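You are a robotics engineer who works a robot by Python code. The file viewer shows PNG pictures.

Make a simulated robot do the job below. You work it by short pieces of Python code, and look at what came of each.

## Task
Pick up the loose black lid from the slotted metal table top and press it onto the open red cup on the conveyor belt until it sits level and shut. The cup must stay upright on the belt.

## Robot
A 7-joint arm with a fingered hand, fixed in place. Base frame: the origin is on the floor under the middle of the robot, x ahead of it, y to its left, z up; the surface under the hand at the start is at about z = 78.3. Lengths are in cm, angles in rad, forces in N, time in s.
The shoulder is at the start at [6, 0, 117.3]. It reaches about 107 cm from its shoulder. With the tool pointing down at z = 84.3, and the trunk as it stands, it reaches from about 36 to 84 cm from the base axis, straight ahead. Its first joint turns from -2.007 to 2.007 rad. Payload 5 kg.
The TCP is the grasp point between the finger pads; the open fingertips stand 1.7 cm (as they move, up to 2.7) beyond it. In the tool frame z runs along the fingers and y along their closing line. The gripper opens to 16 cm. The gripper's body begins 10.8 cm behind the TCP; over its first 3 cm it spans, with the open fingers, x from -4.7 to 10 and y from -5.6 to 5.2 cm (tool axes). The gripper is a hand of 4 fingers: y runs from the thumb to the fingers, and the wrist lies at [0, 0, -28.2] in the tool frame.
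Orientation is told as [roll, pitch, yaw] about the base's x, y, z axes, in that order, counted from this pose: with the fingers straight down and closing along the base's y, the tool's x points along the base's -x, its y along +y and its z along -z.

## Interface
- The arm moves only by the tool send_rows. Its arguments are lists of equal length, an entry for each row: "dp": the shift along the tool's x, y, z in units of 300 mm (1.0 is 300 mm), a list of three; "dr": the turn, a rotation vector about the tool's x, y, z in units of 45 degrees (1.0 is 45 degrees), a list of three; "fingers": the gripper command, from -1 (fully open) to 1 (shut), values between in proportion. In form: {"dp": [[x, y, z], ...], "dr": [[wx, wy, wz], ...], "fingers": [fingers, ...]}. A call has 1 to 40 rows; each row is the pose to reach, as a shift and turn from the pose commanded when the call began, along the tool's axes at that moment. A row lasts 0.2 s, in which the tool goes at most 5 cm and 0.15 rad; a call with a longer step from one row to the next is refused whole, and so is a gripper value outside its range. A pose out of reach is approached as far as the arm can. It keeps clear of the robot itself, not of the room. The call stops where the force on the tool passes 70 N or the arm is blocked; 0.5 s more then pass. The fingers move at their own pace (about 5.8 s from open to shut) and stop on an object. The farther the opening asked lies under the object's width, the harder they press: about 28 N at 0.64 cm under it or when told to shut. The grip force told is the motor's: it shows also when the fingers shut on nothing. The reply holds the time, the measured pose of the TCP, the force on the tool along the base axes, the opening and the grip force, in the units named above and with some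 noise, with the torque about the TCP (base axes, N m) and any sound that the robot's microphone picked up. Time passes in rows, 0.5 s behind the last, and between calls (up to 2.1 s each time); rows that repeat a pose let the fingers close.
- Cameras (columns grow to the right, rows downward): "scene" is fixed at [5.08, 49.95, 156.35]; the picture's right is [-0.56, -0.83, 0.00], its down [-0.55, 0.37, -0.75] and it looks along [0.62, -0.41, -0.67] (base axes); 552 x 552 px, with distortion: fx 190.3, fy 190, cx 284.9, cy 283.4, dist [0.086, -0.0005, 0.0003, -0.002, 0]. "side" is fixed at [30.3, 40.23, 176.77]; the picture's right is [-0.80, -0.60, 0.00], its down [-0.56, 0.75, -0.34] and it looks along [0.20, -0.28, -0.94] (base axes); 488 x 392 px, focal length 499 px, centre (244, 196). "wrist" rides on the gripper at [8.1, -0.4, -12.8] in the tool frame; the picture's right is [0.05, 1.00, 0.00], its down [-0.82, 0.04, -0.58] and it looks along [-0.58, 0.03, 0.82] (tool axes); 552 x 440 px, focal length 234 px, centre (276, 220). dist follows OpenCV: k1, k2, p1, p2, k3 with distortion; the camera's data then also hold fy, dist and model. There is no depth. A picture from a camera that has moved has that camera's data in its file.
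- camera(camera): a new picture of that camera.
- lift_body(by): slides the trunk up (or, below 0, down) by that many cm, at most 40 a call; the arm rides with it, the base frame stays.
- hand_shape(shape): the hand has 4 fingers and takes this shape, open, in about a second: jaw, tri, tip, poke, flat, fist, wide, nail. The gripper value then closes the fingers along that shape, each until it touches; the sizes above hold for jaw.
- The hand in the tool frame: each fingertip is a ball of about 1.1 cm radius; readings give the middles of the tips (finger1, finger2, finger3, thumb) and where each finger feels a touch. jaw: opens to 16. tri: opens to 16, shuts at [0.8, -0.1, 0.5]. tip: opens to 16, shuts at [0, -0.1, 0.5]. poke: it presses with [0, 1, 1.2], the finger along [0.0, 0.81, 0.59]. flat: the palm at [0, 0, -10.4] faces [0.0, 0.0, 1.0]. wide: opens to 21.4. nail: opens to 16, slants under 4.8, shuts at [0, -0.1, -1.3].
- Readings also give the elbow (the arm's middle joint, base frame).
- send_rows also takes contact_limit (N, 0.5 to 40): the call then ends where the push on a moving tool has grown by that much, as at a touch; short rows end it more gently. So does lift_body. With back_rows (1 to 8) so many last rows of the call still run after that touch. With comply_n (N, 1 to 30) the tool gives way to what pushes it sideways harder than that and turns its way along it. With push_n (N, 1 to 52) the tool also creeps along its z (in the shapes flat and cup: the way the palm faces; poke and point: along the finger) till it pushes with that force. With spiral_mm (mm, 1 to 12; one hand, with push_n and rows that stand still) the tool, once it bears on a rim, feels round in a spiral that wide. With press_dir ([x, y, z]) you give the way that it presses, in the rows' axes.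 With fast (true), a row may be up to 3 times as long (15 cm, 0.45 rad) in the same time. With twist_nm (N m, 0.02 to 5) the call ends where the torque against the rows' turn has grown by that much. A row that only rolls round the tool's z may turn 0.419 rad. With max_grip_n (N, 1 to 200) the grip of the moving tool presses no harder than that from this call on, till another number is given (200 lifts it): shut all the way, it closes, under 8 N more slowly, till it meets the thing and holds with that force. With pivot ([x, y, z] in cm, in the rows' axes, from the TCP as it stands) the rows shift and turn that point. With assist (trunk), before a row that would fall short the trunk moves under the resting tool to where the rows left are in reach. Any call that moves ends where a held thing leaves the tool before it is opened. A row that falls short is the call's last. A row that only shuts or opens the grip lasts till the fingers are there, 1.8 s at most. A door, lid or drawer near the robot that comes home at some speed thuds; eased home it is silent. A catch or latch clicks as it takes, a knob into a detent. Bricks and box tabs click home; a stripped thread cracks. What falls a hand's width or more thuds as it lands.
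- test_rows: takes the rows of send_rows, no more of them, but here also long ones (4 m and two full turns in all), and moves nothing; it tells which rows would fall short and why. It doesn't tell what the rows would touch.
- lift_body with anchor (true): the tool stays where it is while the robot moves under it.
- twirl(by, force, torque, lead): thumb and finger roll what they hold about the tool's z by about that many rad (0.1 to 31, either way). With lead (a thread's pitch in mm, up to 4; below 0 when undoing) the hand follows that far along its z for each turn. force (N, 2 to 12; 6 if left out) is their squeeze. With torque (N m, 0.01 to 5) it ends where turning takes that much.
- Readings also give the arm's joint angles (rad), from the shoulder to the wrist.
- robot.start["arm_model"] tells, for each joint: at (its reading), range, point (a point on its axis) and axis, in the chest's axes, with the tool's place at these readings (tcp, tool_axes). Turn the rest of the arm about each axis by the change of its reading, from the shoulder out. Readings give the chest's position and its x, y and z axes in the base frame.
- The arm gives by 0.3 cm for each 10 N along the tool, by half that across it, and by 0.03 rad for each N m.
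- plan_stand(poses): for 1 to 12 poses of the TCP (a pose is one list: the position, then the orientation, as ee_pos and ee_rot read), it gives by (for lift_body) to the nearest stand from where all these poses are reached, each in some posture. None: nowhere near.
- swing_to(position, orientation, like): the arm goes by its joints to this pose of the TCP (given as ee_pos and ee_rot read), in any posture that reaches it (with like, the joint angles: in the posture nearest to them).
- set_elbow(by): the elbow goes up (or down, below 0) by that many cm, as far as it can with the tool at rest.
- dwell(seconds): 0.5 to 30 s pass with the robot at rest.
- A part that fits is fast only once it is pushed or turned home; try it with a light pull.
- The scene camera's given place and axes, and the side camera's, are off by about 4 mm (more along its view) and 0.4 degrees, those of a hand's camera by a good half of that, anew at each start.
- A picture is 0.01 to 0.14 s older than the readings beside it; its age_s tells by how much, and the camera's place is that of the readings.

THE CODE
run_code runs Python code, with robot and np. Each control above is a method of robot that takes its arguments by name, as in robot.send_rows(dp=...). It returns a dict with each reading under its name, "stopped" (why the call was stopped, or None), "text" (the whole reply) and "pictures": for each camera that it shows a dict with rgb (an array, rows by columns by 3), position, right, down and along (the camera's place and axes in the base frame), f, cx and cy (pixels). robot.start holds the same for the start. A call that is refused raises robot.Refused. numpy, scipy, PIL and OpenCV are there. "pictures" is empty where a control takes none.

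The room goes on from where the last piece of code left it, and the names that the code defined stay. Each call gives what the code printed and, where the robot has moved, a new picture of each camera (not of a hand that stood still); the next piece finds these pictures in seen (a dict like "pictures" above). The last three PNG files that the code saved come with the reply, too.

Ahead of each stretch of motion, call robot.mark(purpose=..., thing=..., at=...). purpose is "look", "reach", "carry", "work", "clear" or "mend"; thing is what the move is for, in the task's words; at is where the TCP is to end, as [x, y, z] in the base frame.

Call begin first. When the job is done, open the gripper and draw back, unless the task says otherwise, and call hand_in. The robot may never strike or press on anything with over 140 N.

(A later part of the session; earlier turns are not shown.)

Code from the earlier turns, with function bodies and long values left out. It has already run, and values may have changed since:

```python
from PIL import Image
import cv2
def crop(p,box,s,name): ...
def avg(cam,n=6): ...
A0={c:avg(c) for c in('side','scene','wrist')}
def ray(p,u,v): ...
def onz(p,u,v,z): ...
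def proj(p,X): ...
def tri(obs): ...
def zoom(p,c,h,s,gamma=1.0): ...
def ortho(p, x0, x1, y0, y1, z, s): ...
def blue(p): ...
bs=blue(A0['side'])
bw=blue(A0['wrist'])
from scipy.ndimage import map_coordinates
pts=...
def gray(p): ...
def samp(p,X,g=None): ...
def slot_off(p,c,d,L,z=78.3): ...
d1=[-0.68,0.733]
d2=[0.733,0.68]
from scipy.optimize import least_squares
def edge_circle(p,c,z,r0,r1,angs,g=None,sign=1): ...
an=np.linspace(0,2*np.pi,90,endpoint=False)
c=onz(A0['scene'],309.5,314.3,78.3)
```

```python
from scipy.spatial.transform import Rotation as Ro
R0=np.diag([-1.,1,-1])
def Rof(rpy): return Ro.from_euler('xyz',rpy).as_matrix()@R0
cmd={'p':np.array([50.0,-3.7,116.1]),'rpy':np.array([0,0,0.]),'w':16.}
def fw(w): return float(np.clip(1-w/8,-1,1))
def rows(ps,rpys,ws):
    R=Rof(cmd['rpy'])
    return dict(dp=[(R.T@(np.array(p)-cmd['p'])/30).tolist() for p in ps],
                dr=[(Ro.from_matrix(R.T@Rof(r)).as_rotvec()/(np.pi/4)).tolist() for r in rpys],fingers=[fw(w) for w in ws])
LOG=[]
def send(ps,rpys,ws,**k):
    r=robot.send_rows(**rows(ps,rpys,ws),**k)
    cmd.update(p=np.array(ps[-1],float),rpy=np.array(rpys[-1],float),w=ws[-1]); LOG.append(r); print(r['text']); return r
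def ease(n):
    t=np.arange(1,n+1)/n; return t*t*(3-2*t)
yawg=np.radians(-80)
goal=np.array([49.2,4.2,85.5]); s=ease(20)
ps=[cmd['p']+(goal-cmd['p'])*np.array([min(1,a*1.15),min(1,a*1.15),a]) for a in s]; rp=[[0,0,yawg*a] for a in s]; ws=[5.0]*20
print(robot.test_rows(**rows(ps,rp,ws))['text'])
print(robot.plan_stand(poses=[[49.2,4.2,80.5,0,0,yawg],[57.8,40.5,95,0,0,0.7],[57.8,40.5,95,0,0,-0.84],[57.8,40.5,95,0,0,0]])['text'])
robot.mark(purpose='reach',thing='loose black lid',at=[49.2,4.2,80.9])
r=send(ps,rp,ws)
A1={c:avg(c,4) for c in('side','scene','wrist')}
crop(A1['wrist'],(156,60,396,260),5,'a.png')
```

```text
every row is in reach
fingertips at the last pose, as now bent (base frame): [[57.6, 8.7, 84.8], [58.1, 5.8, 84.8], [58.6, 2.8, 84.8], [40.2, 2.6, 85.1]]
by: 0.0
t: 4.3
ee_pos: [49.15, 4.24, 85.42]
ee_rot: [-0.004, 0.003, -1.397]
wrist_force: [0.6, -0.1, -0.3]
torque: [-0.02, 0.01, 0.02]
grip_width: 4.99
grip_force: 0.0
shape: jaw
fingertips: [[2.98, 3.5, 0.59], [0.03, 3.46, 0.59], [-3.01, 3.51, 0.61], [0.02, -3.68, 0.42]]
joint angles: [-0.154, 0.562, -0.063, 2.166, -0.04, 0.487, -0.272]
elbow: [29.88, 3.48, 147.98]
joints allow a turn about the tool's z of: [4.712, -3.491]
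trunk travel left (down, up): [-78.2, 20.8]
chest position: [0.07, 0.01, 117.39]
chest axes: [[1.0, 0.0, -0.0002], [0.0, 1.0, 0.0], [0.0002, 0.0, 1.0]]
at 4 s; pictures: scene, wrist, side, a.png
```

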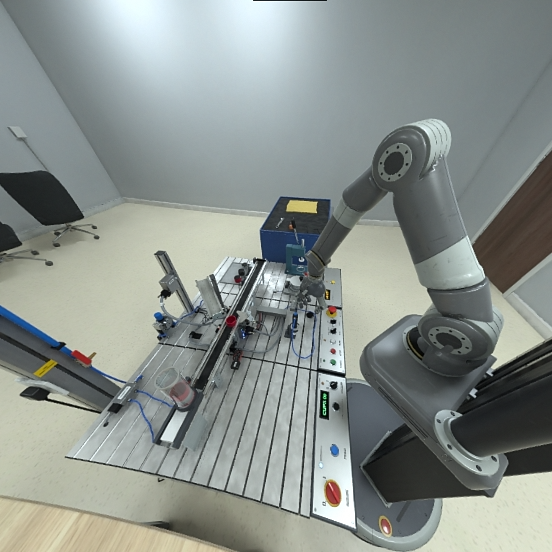

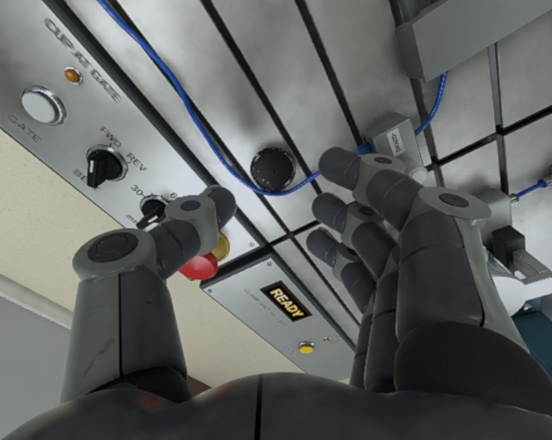

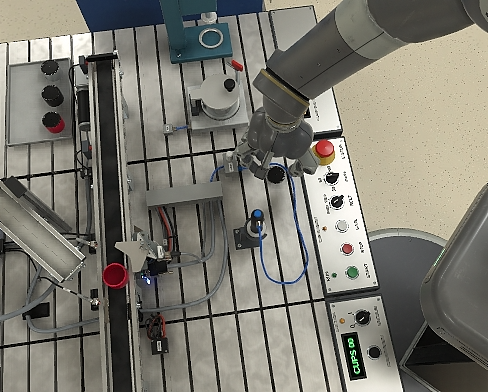

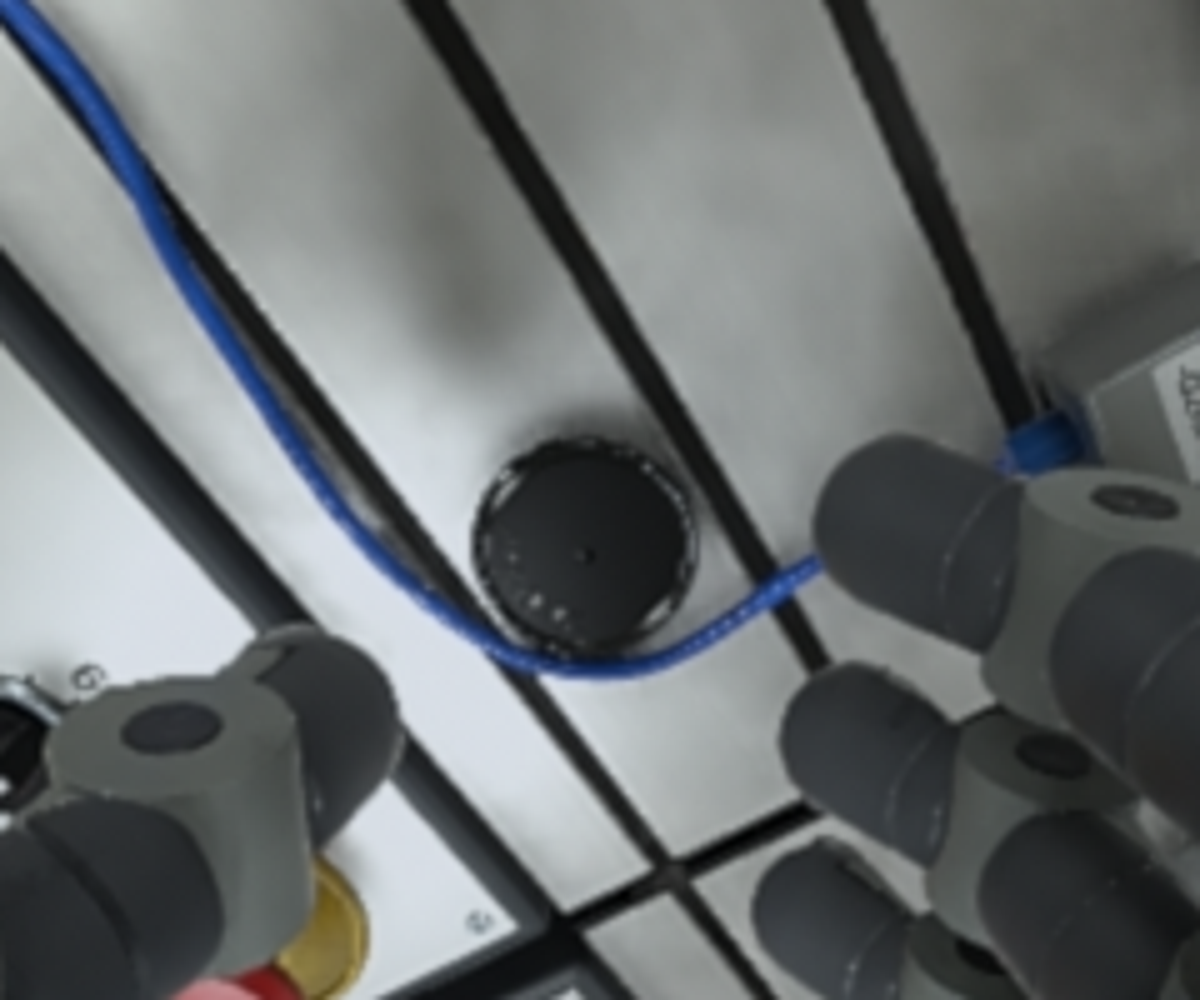

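```python
W=A1['wrist']; print({a:b for a,b in W.items() if a!='rgb'})
def tool2base(r,X): return np.array(r['ee_pos'])+np.atleast_2d(X)@Rof(r['ee_rot']).T
print(Rof(r['ee_rot']).T@(W['position']-r['ee_pos']),[ (Rof(r['ee_rot']).T@W[k]).round(4) for k in('right','down','along')])
def overlay(p,box,s,curves,name,gamma=.7):
    im=np.array(Image.fromarray(p['rgb']).crop(box).resize(((box[2]-box[0])*s,(box[3]-box[1])*s),Image.BICUBIC))
    im=np.ascontiguousarray((255*(im/255.)**gamma).astype(np.uint8))
    for X,col in curves:
        for u,v in proj(p,X):
            cv2.circle(im,(int(round((u-box[0])*s)),int(round((v-box[1])*s))),1,col,-1)   # continuous pixel coords (corner origin)
    if name: Image.fromarray(im).save(name)
    return im
def circ(c,rad,n=60): 
    a=np.linspace(0,2*np.pi,n,endpoint=False); return np.array(c)+rad*np.stack([np.cos(a),np.sin(a),0*a],1)
def sph(p,c,rad,n=40):
    d=c-p['position'];L=np.linalg.norm(d);d=d/L;e=np.cross(d,[0,0,1.]);e/=np.linalg.norm(e);f=np.cross(d,e);a=np.linspace(0,2*np.pi,n,endpoint=False)
    k=rad/np.sqrt(1-(rad/L)**2); return c+k*(np.outer(np.cos(a),e)+np.outer(np.sin(a),f))
print('dot',tri([(W,156+586/5,60+555/5),(A0['wrist'],*(proj(A0['wrist'],[49.19,4.292,78.3])[0]+.5))]))
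print('dot on z',[onz(W,156+586/5,60+555/5,z).round(2) for z in(78.9,79.1,79.3)])
print('cross',tri([(W,156+672/5,60+871/5),(A0['wrist'],200+377/4,549/4)]))
c=onz(W,156+586/5,60+555/5,79.1)
T=tool2base(r,r['fingertips'])
overlay(W,(186,120,366,270),8,[(circ(c,2.0),(0,255,0))]+[(sph(W,t,1.1),(255,255,0)) for t in T],'a.png')
Image.fromarray(np.hstack([ortho(p,41,59,-5,13,78.3,40) for p in(W,A0['wrist'])])).save('b.png')
```

```text
{'position': array([47.25, 12.18, 98.16]), 'right': array([ 0.9748,  0.2234, -0.0024]), 'down': array([ 0.184 , -0.7965,  0.576 ]), 'along': array([ 0.1267, -0.5618, -0.8175]), 'f': 234.4, 'cx': 276.0, 'cy': 220.0, 'age_s': 0.025, 't': None}
[  8.18712348  -0.54922869 -12.71340068] [array([ 0.0515,  0.9987, -0.0014]), array([-0.8146,  0.0412, -0.5786]), array([-0.5777,  0.0309,  0.8157])]
dot (array([48.93857458,  4.21859996, 79.45875151]), [0.16, 0.16])
dot on z [array([48.82,  4.01, 78.9 ]), array([48.81,  4.09, 79.1 ]), array([48.79,  4.18, 79.3 ])]
cross (array([52.91359013,  0.20260539, 82.98493416]), [1.78, 1.78])
at 4 s; pictures: a.png, b.png
```

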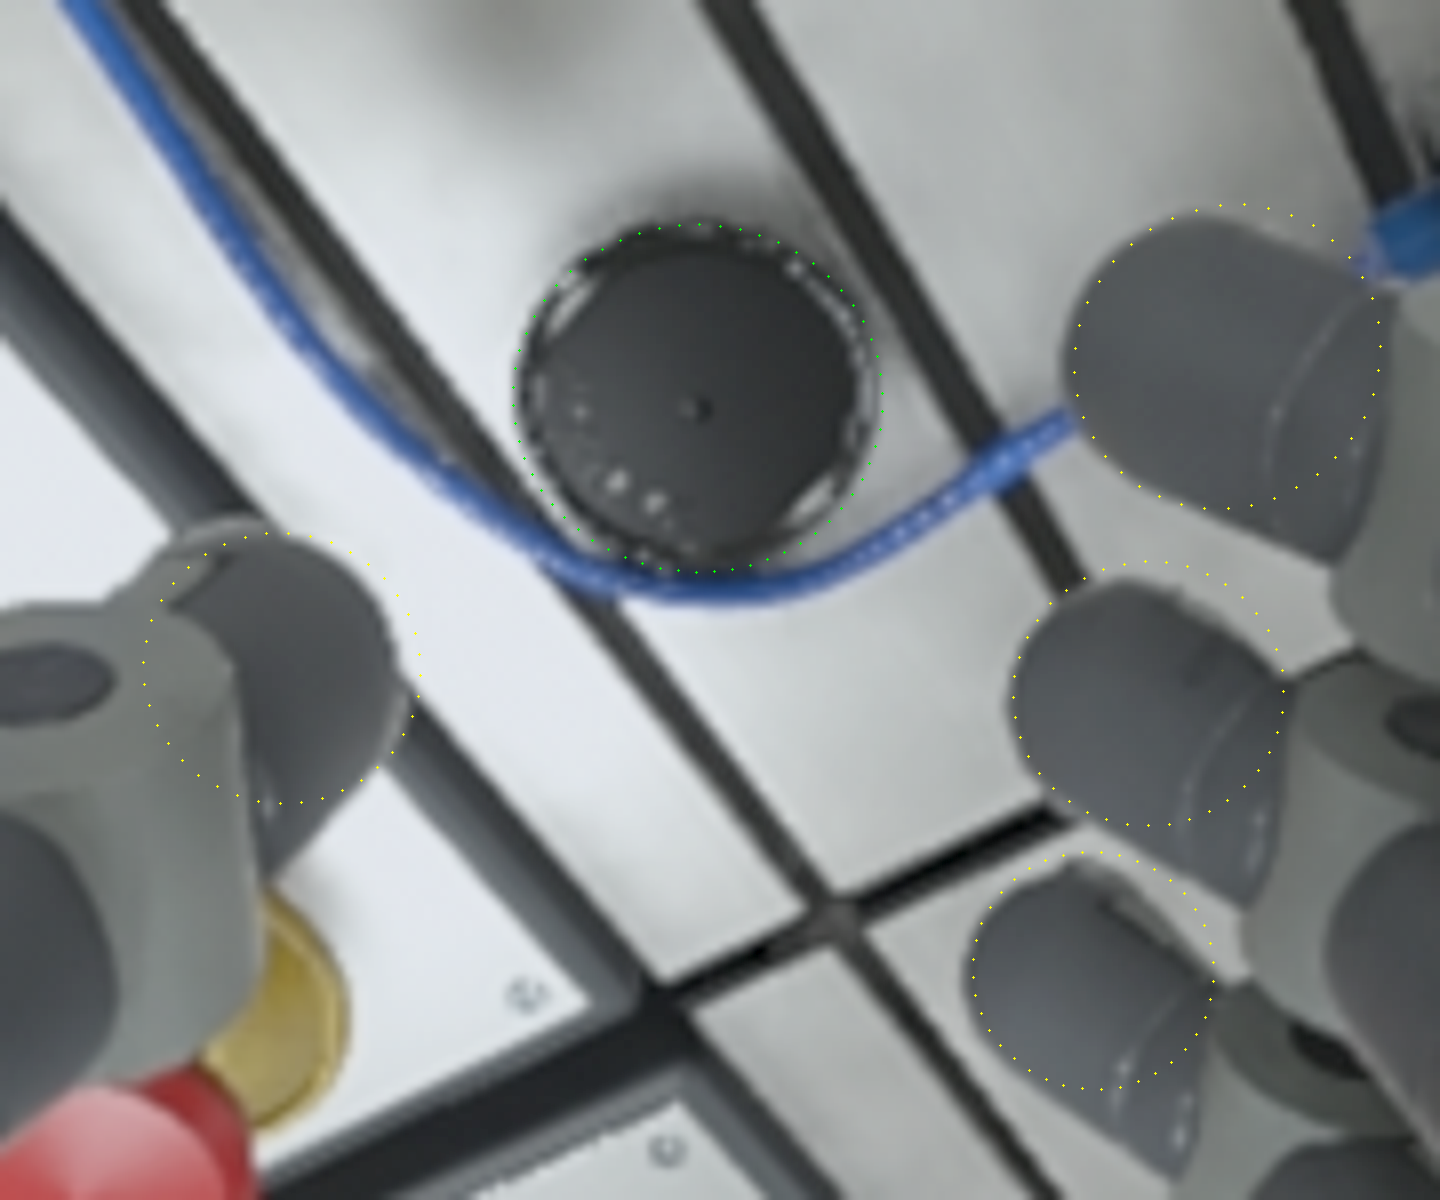

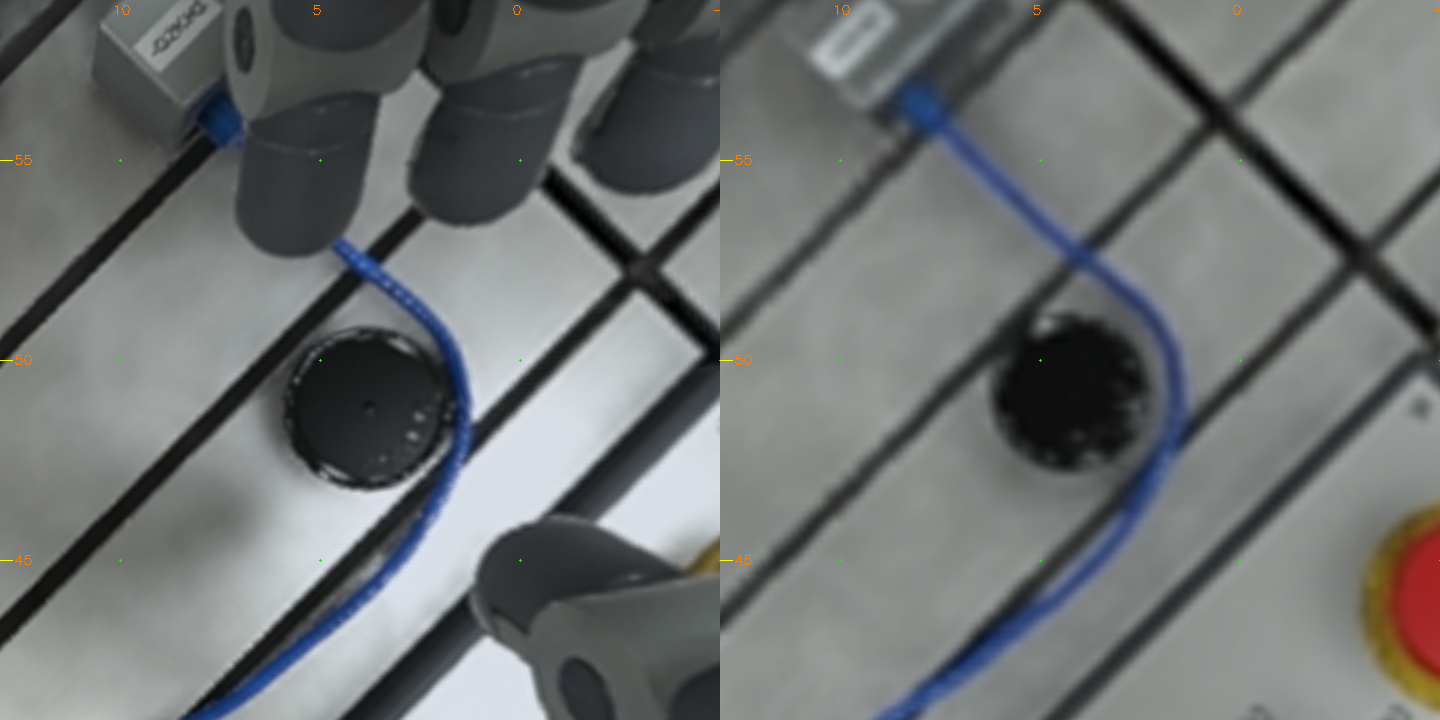

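```python
p0=cmd['p'].copy(); g=np.array([49.07,4.13,80.1])
zs=[85.2,84.7,84.2,83.7,83.2,82.7,82.2,81.7,81.25,80.85,80.55,80.35,80.2,80.1]
ps=[[*(p0[:2]+(g-p0)[:2]*min(1,(i+1)/6)),z] for i,z in enumerate(zs)]
robot.mark(purpose='reach',thing='loose black lid',at=g.tolist())
r=send(ps,[[0,0,yawg]]*len(zs),[5.0]*len(zs),contact_limit=3)
A2={c:avg(c,4) for c in('wrist',)}; W=A2['wrist']
T=tool2base(r,r['fingertips'])
_=overlay(W,(186,130,366,280),7,[(circ([48.81,4.09,79.1],2.0),(0,255,0))]+[(sph(W,t,1.1),(255,255,0)) for t in T],'a.png')
```

```text
t: 7.7
ee_pos: [49.2, 4.27, 80.39]
ee_rot: [-0.002, 0.001, -1.395]
wrist_force: [-0.4, -0.9, 0.5]
torque: [-0.03, -0.01, 0.02]
grip_width: 5.04
grip_force: 0.1
shape: jaw
fingertips: [[2.98, 3.5, 0.59], [0.03, 3.46, 0.59], [-3.01, 3.51, 0.61], [-0.05, -3.77, 0.4]]
joint angles: [-0.136, 0.686, -0.044, 2.142, -0.002, 0.368, -0.253]
elbow: [33.23, 3.61, 144.66]
joints allow a turn about the tool's z of: [4.538, -3.665]
trunk travel left (down, up): [-78.2, 20.8]
chest position: [0.05, 0.02, 117.39]
chest axes: [[1.0, 0.0, 0.0], [0.0, 1.0, -0.0001], [0.0, 0.0001, 1.0]]
stopped in row 14: the force on the tool changed by as much as was asked; the commanded pose now lies on the row's line, as far along as the tool got
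at 8 s; pictures: scene, wrist, side, a.png
```

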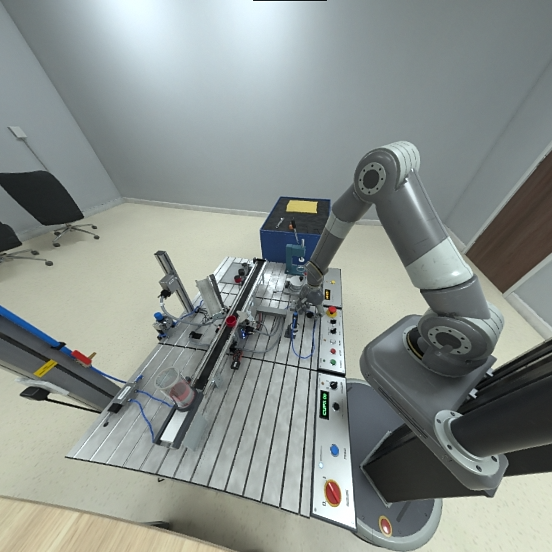

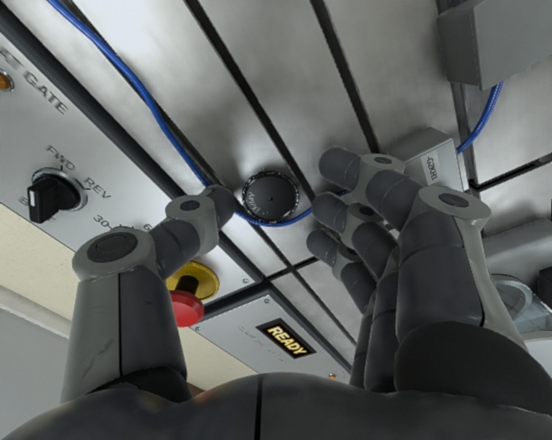

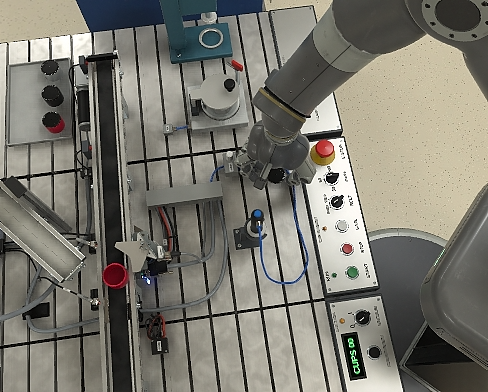

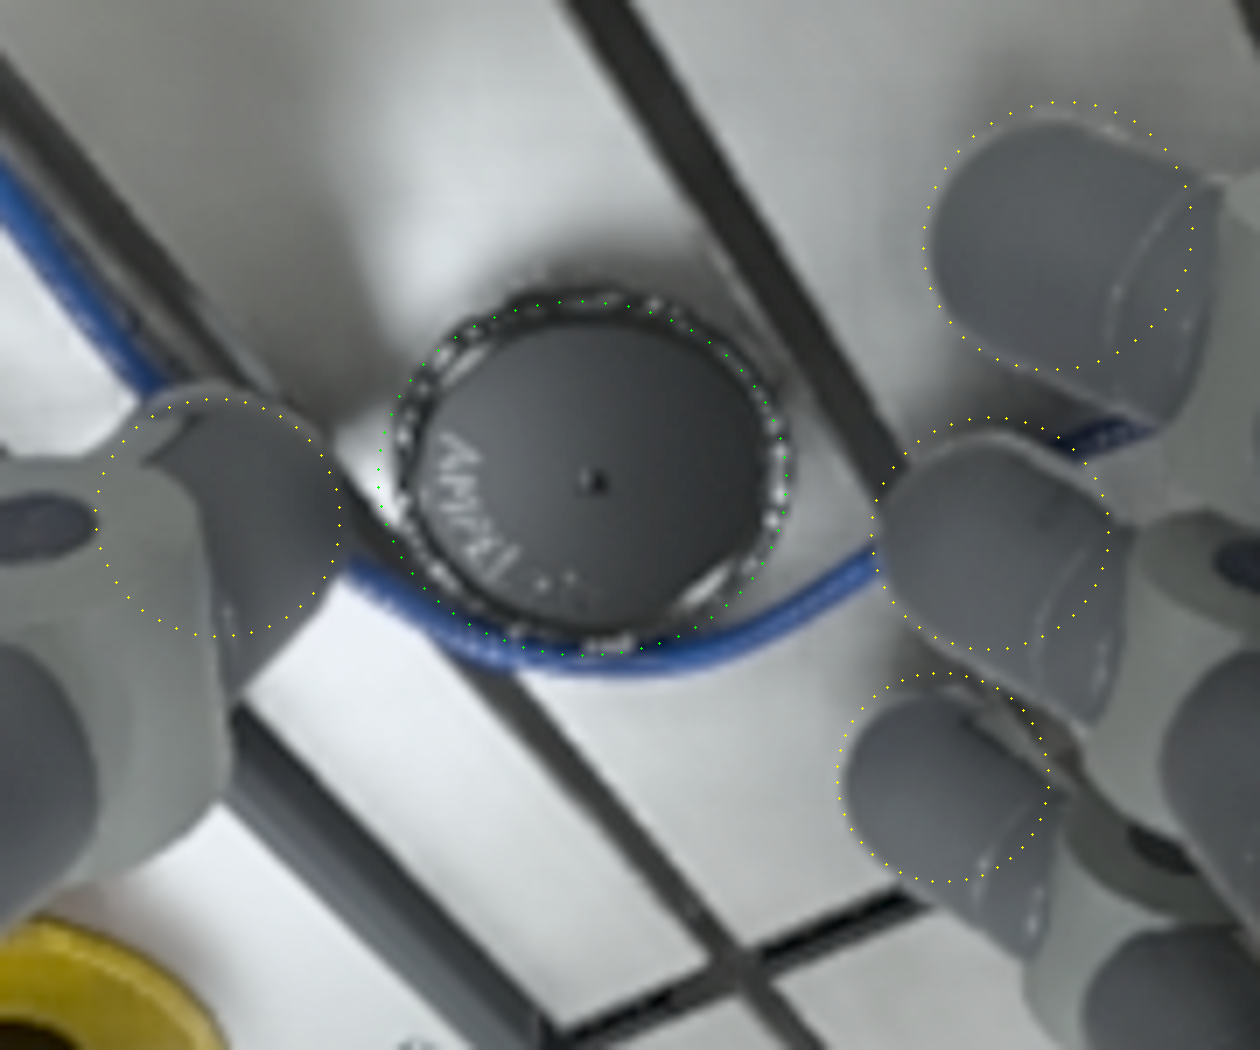

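```python
for i in range(4):
    q=robot.camera(camera='wrist'); p=q['pictures']['wrist']; print(p['position'],p['along'])
print({k:v for k,v in q.items() if k!='pictures'})
print(seen['wrist']['position'], r['pictures']['wrist']['position'] if r['pictures'] else None)
Image.fromarray(np.hstack([ortho(p,41,59,-5,13,78.3,40) for p in(A1['wrist'],W)])).save('b.png')
for c,d,L in [((46.5,9.7),d1,1.5),((51.5,11.8),d1,1.5),((55,15.2),d1,1.0),((51.0,-1.7),d1,.6)]:
    print(c,[round(slot_off(p,c,d,L)[1],3) for p in(A0['side'],A0['wrist'],A1['wrist'],W)])
print(tri([(A1['wrist'],186+698/8,120+408/8),(W,186+594/7,130+481/7)]))
print(tri([(A1['wrist'],186+835/8,120+917/8),(W,186+741/7,130+968/7)]))
B={c:avg(c,4) for c in('side','scene')}
Image.fromarray(np.hstack([zoom(B['side'],(280,170),40,9,.7),zoom(B['scene'],(310,305),30,12,.7)])).save('a.png')
```

```text
[47.43 12.18 93.07] [ 0.1297 -0.5623 -0.8168]
[47.43 12.18 93.07] [ 0.1297 -0.5623 -0.8168]
[47.43 12.18 93.07] [ 0.1297 -0.5623 -0.8168]
[47.43 12.18 93.07] [ 0.1297 -0.5623 -0.8168]
{'stopped': None, 'text': 'taken', 'taken': ''}
[47.43 12.18 93.07] None
(46.5, 9.7) [np.float64(-0.055), np.float64(-0.245), np.float64(-0.014), np.float64(-0.157)]
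(51.5, 11.8) [np.float64(0.007), np.float64(-0.211), np.float64(0.051), np.float64(-0.067)]
(55, 15.2) [np.float64(-0.423), np.float64(-0.527), np.float64(-0.075), np.float64(-0.52)]
(51.0, -1.7) [np.float64(0.06), np.float64(-0.162), np.float64(0.071), np.float64(-0.117)]
(array([48.92934356,  3.76994519, 78.31769838]), [0.06, 0.06])
(array([52.44729807, -3.30074088, 77.89019494]), [0.07, 0.07])
at 8 s; pictures: b.png, a.png
```

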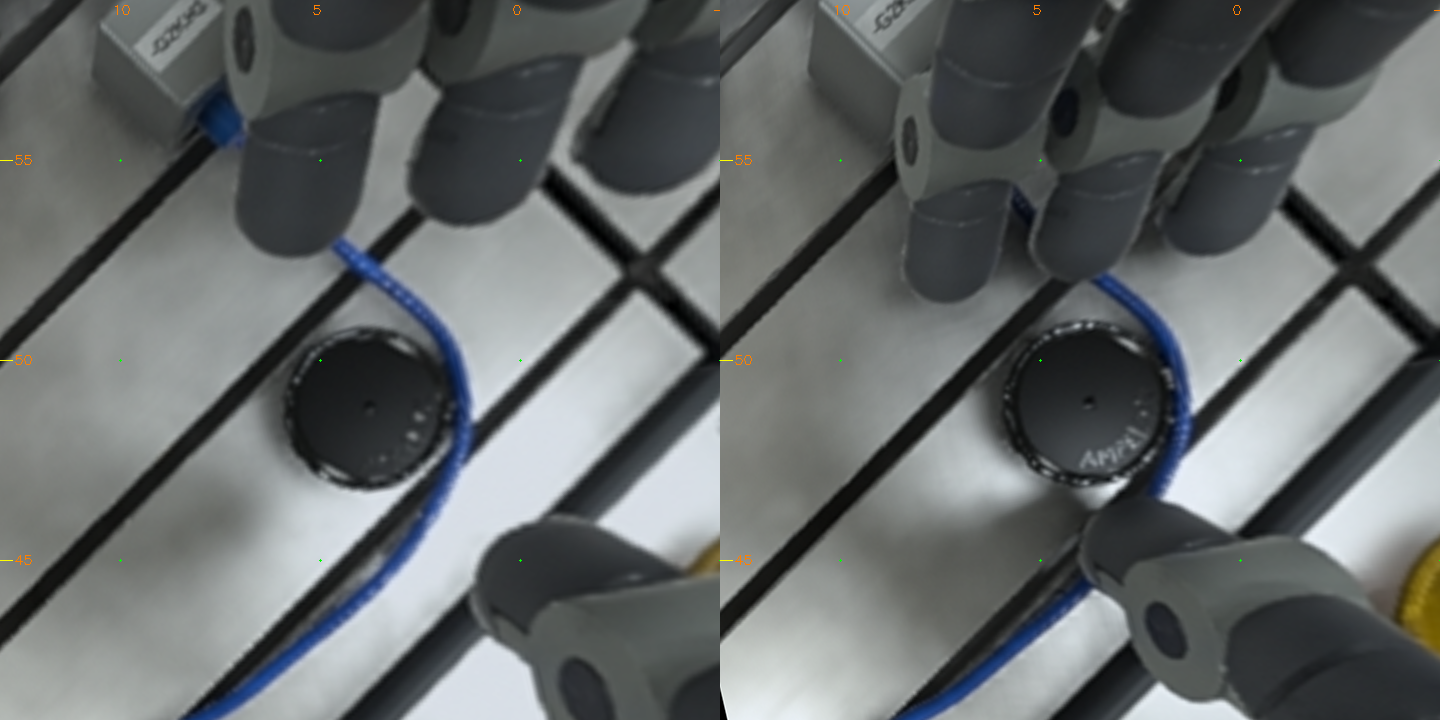

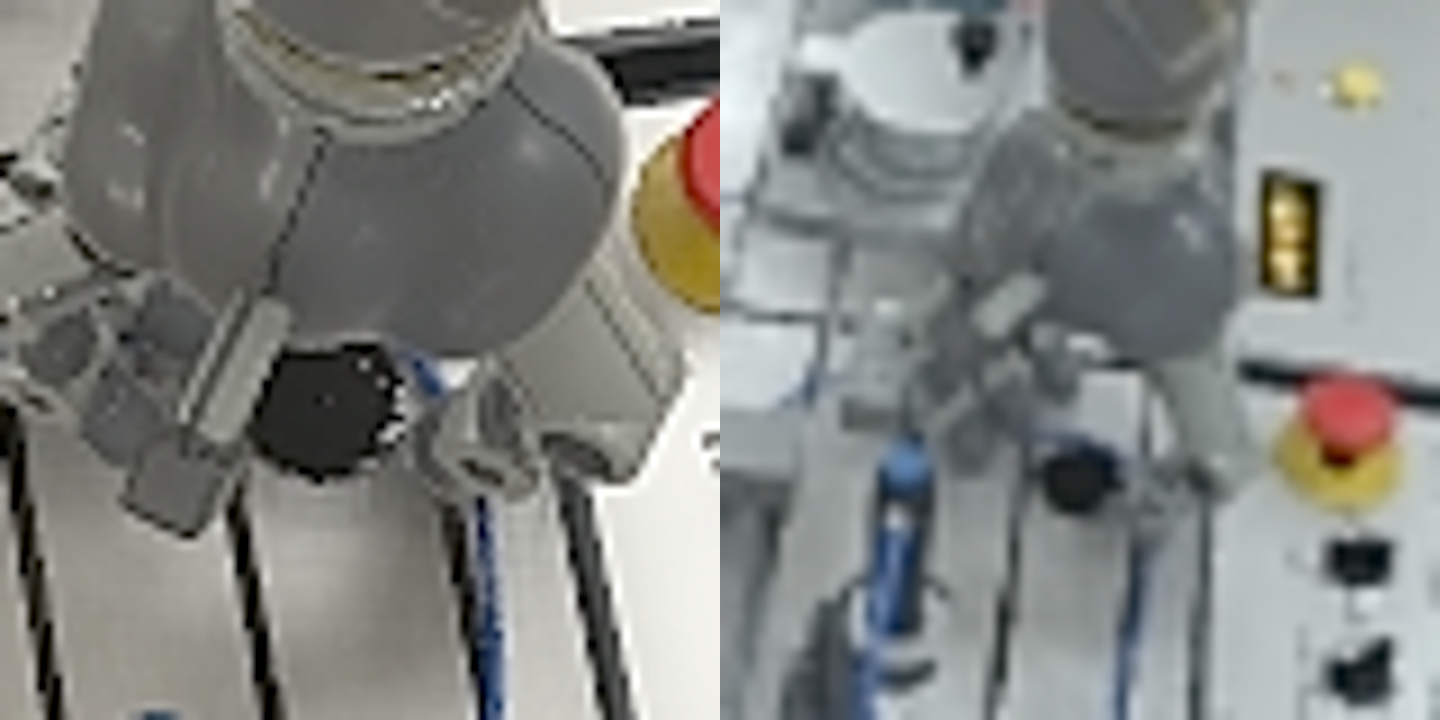

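```python
B['side']=avg('side',10)
a=zoom(A0['side'],(275,185),40,6,.8); b=zoom(B['side'],(275,185),40,6,.8)
d=np.stack([blue({'rgb':a}),blue({'rgb':b}),0*a[...,0]],2)*3
Image.fromarray(np.hstack([a,b,np.clip(d,0,255).astype(np.uint8)])).save('a.png')
def shifted(p,d): q=dict(p); q['position']=np.array(p['position'])+d; return q
v0=shifted(A0['wrist'],[-.21,.12,0]); v1=shifted(A1['wrist'],[.1,.08,.06]); v2=shifted(W,[0,0,.15]); vs=shifted(A0['side'],[-.32,.545,0])
out=[]
for z in (78.5,79.0,79.5):
    o=[blue({'rgb':ortho(p,38,58,-1,12,z,40)}) for p in (v0,v1,v2)]
    out.append(np.clip(np.stack(o,2)*3,0,255).astype(np.uint8))
Image.fromarray(np.hstack(out)).save('b.png')
Image.fromarray(np.hstack([zoom(W,(205,205),45,8,.6),zoom(W,(345,195),45,8,.6)])).save('c.png')
```

```text
at 8 s; pictures: a.png, b.png, c.png
```

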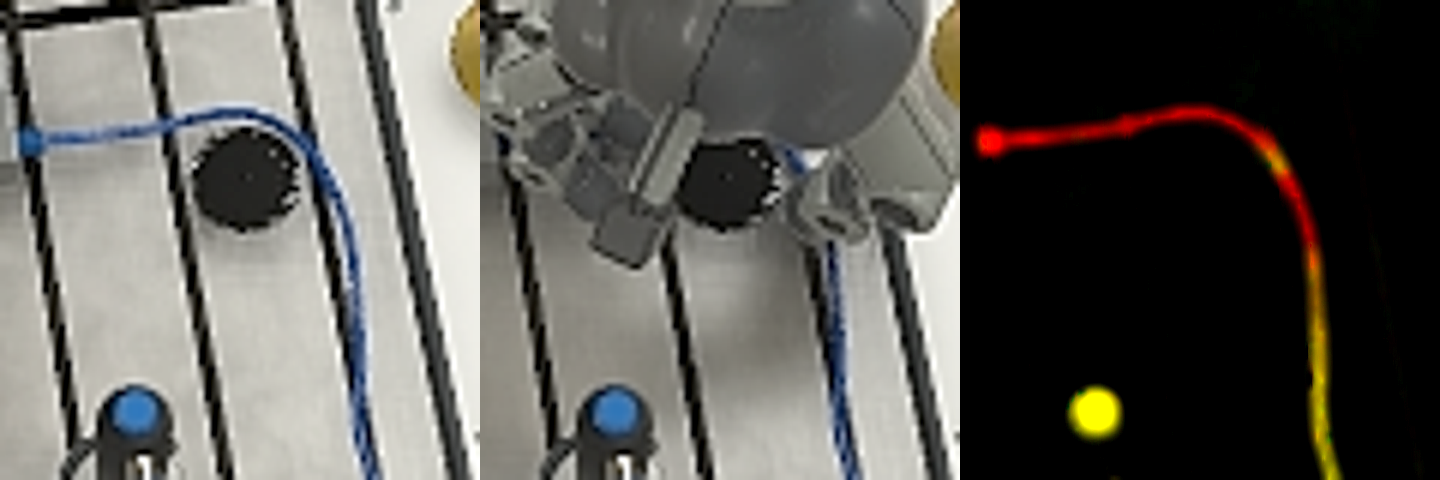

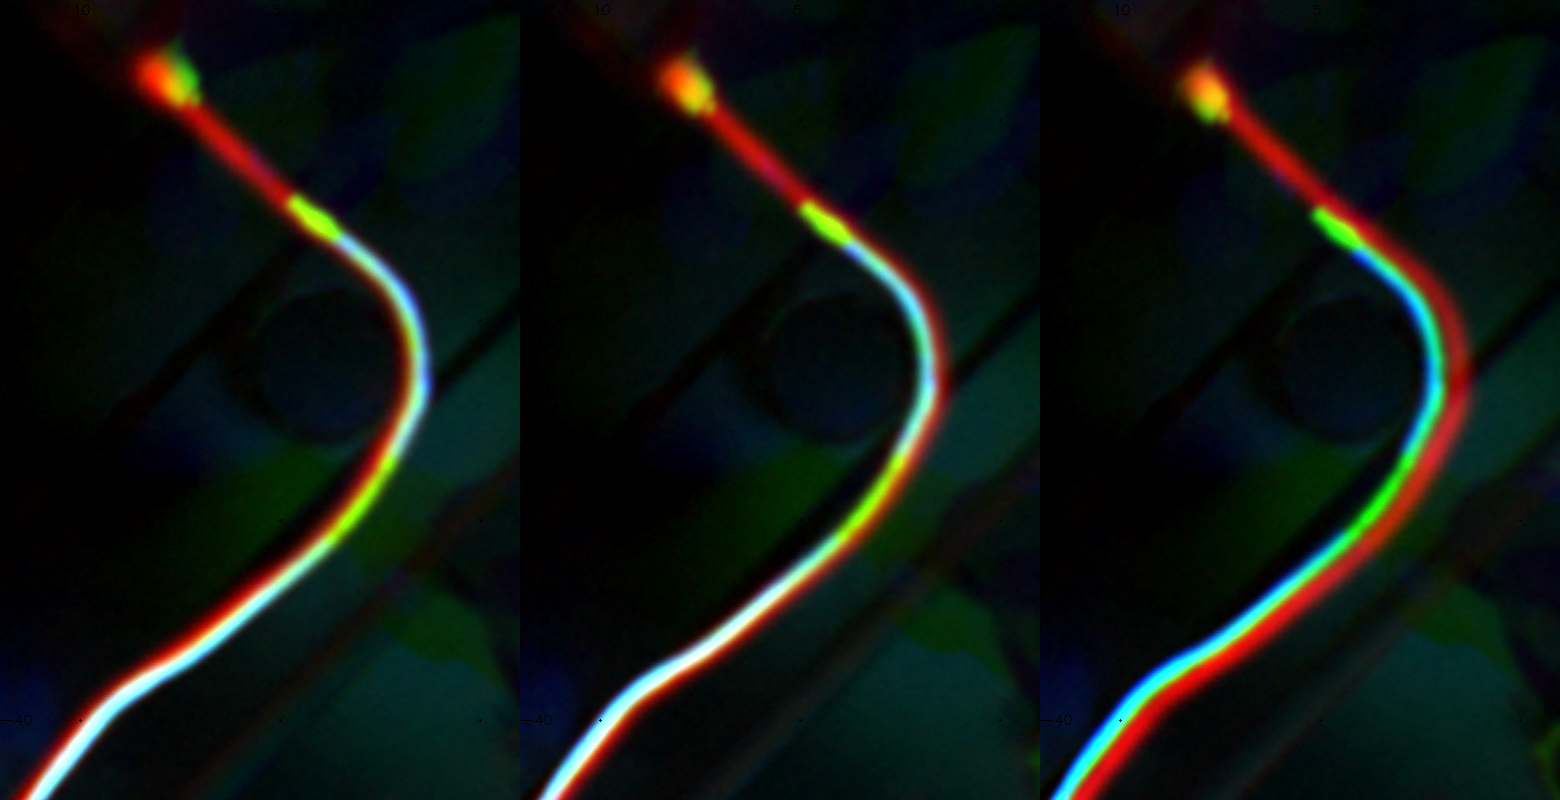

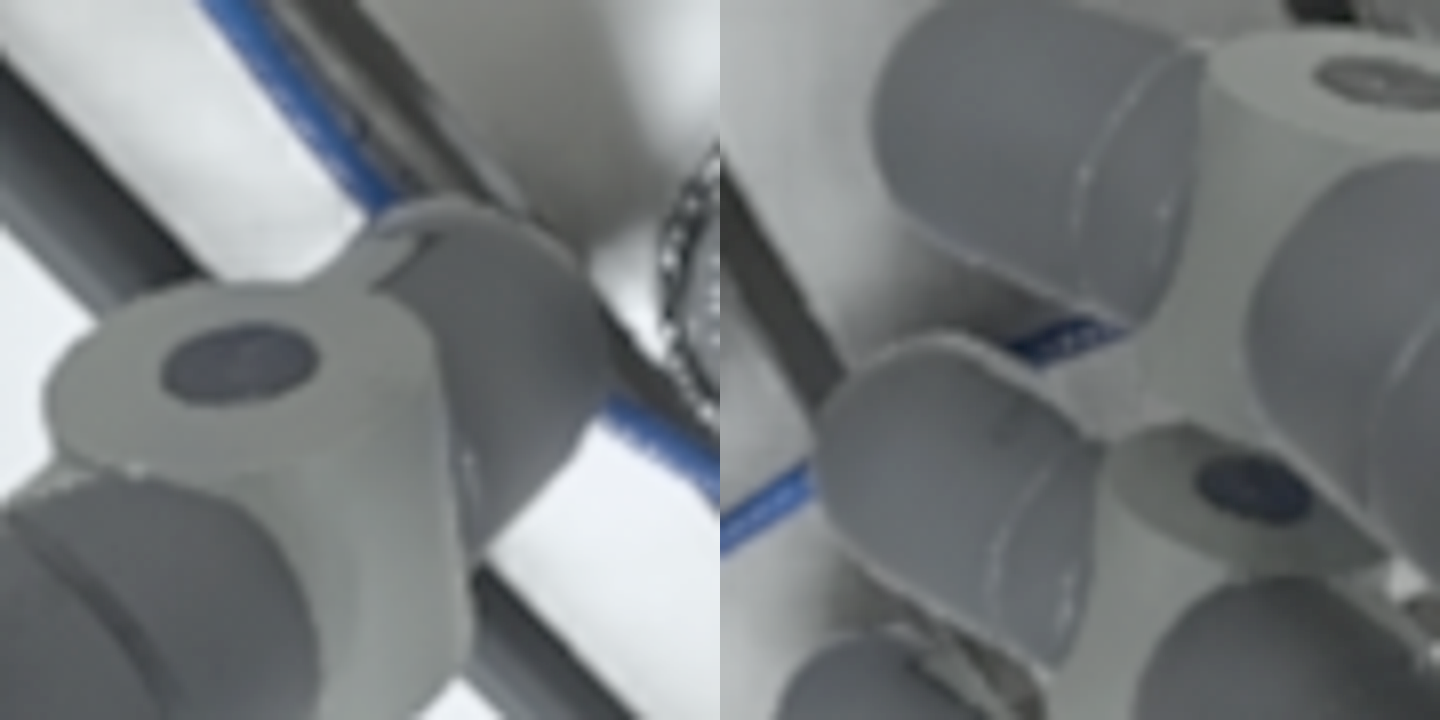

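```python
cmd['p']=np.array([49.07,4.13,80.38])
Rg=Rof([0,0,yawg]); tx,ty=Rg[:,0],Rg[:,1]; p0=cmd['p'].copy()
path=[(0.05,0.15),(0.4,0.22),(0.85,0.2),(1.2,0.1),(1.3,-0.03),(1.3,-0.14),(1.3,-0.23),(1.3,-0.30),(1.3,-0.33)]
ps=[p0+tx*a+ty*(-0.12*a/1.3)+[0,0,z] for a,z in path]
robot.mark(purpose='reach',thing='loose black lid',at=[49.0,4.15,80.05])
r=send(ps,[[0,0,yawg]]*len(ps),[5.0]+[4.6]*(len(ps)-1),contact_limit=3)
A3=avg('wrist',4); W=A3
T=tool2base(r,r['fingertips'])
_=overlay(W,(186,130,366,280),7,[(circ([48.87,4.2,79.1],2.0),(0,255,0))]+[(sph(W,t,1.1),(255,255,0)) for t in T],'a.png')
```

```text
t: 10.2
ee_pos: [48.56, 5.46, 80.17]
ee_rot: [-0.002, 0.001, -1.395]
wrist_force: [0.6, -0.4, 1.4]
torque: [0.02, -0.01, 0.03]
grip_width: 4.6
grip_force: 0.0
shape: jaw
fingertips: [[2.93, 3.31, 0.64], [-0.01, 3.3, 0.6], [-2.99, 3.29, 0.6], [-0.02, -3.64, 0.41]]
touch: [-, [-0.13, 3.27, 1.9], -, -]
joint angles: [-0.168, 0.688, -0.045, 2.152, 0.009, 0.353, -0.225]
elbow: [33.05, 4.2, 144.79]
joints allow a turn about the tool's z of: [4.538, -3.665]
trunk travel left (down, up): [-78.2, 20.8]
chest position: [0.06, 0.02, 117.39]
chest axes: [[1.0, 0.0, 0.0], [0.0, 1.0, -0.0001], [0.0, 0.0001, 1.0]]
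stopped in row 9: the force on the tool changed by as much as was asked; the commanded pose now lies on the row's line, as far along as the tool got
at 10 s; pictures: scene, wrist, side, a.png
```

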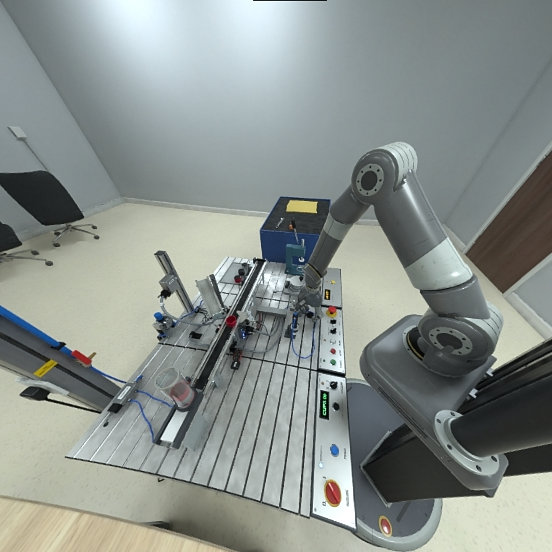

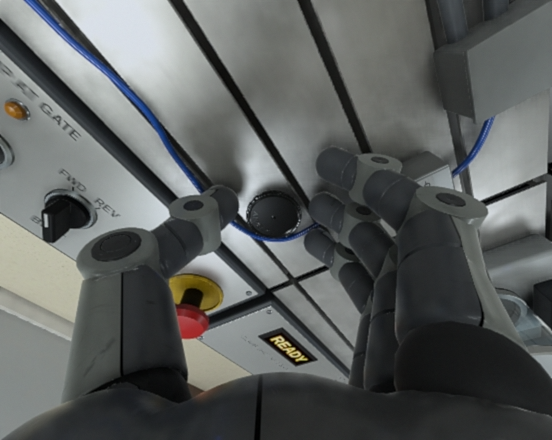

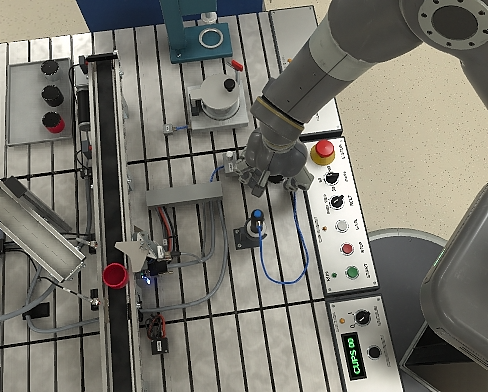

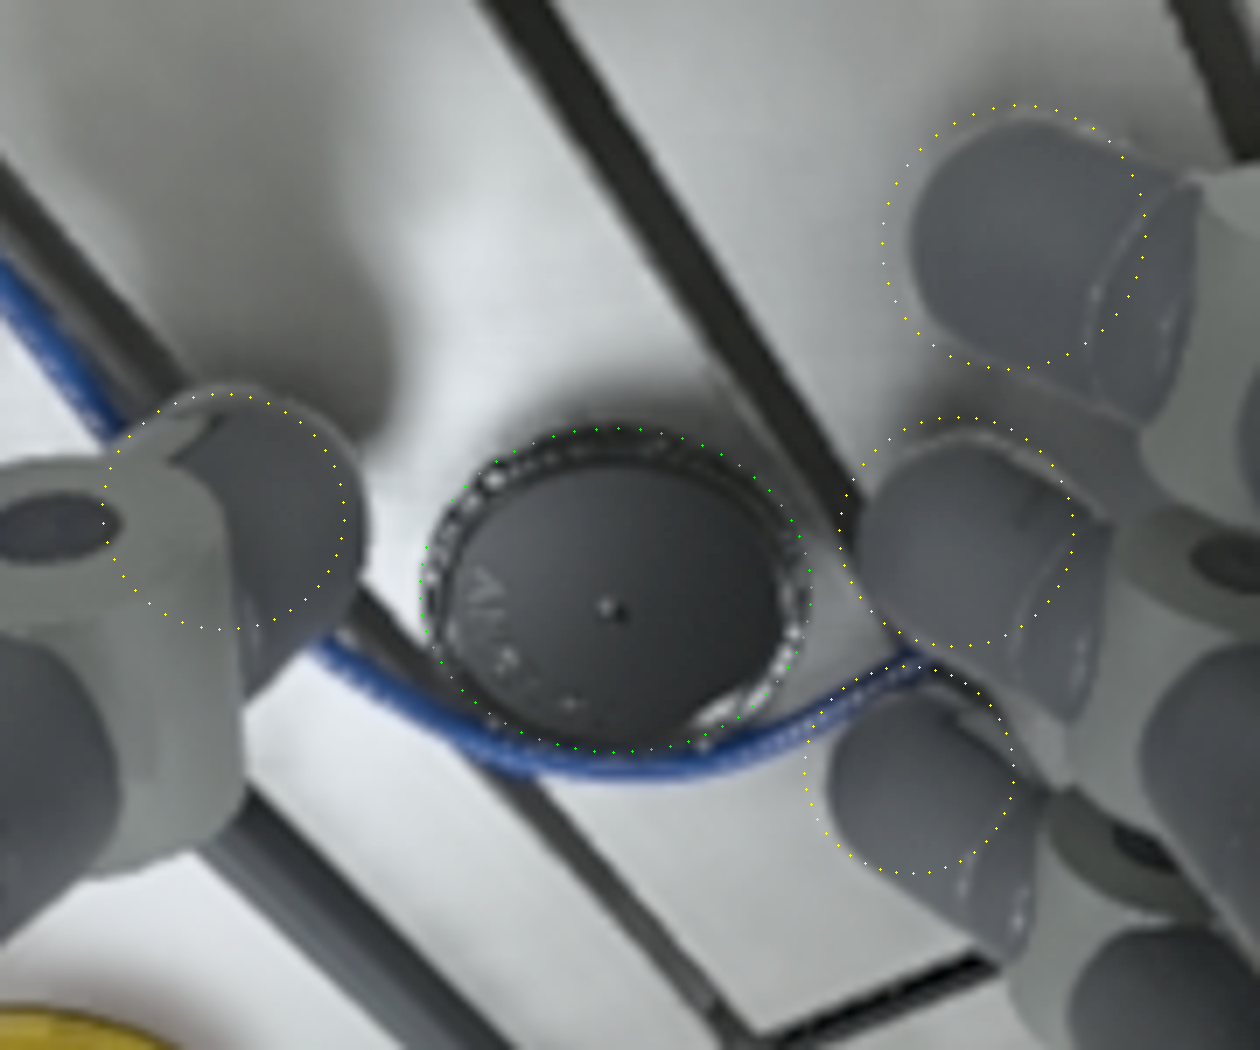

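```python
cmd['p'][2]=80.14
p0=cmd['p'].copy()
path=[(-0.08,0.05),(-0.35,0.06),(-0.7,0.06),(-1.05,0.06),(-1.25,0.06),(-1.32,0.06)]
ps=[p0+tx*a+[0,0,z] for a,z in path]
robot.mark(purpose='reach',thing='loose black lid',at=ps[-1].round(2).tolist())
r=send(ps,[[0,0,yawg]]*len(ps),[4.6]*len(ps),contact_limit=8)
A4=avg('wrist',4); W=A4
T=tool2base(r,r['fingertips'])
_=overlay(W,(186,130,366,280),7,[(circ([48.87,4.2,79.1],2.0),(0,255,0))]+[(sph(W,t,1.1),(255,255,0)) for t in T],'a.png')
```

```text
t: 11.6
ee_pos: [48.85, 3.92, 80.22]
ee_rot: [-0.002, 0.003, -1.395]
wrist_force: [0.0, 0.1, -0.1]
torque: [-0.03, 0.0, 0.0]
grip_width: 4.6
grip_force: 0.0
shape: jaw
fingertips: [[2.93, 3.31, 0.64], [-0.01, 3.3, 0.6], [-2.99, 3.29, 0.6], [-0.02, -3.64, 0.41]]
joint angles: [-0.131, 0.688, -0.04, 2.15, 0.0, 0.354, -0.251]
elbow: [33.27, 3.61, 144.97]
joints allow a turn about the tool's z of: [4.538, -3.665]
trunk travel left (down, up): [-78.2, 20.8]
chest position: [0.06, 0.02, 117.39]
chest axes: [[1.0, 0.0, -0.0001], [0.0, 1.0, 0.0], [0.0001, 0.0, 1.0]]
at 12 s; pictures: scene, wrist, side, a.png
```

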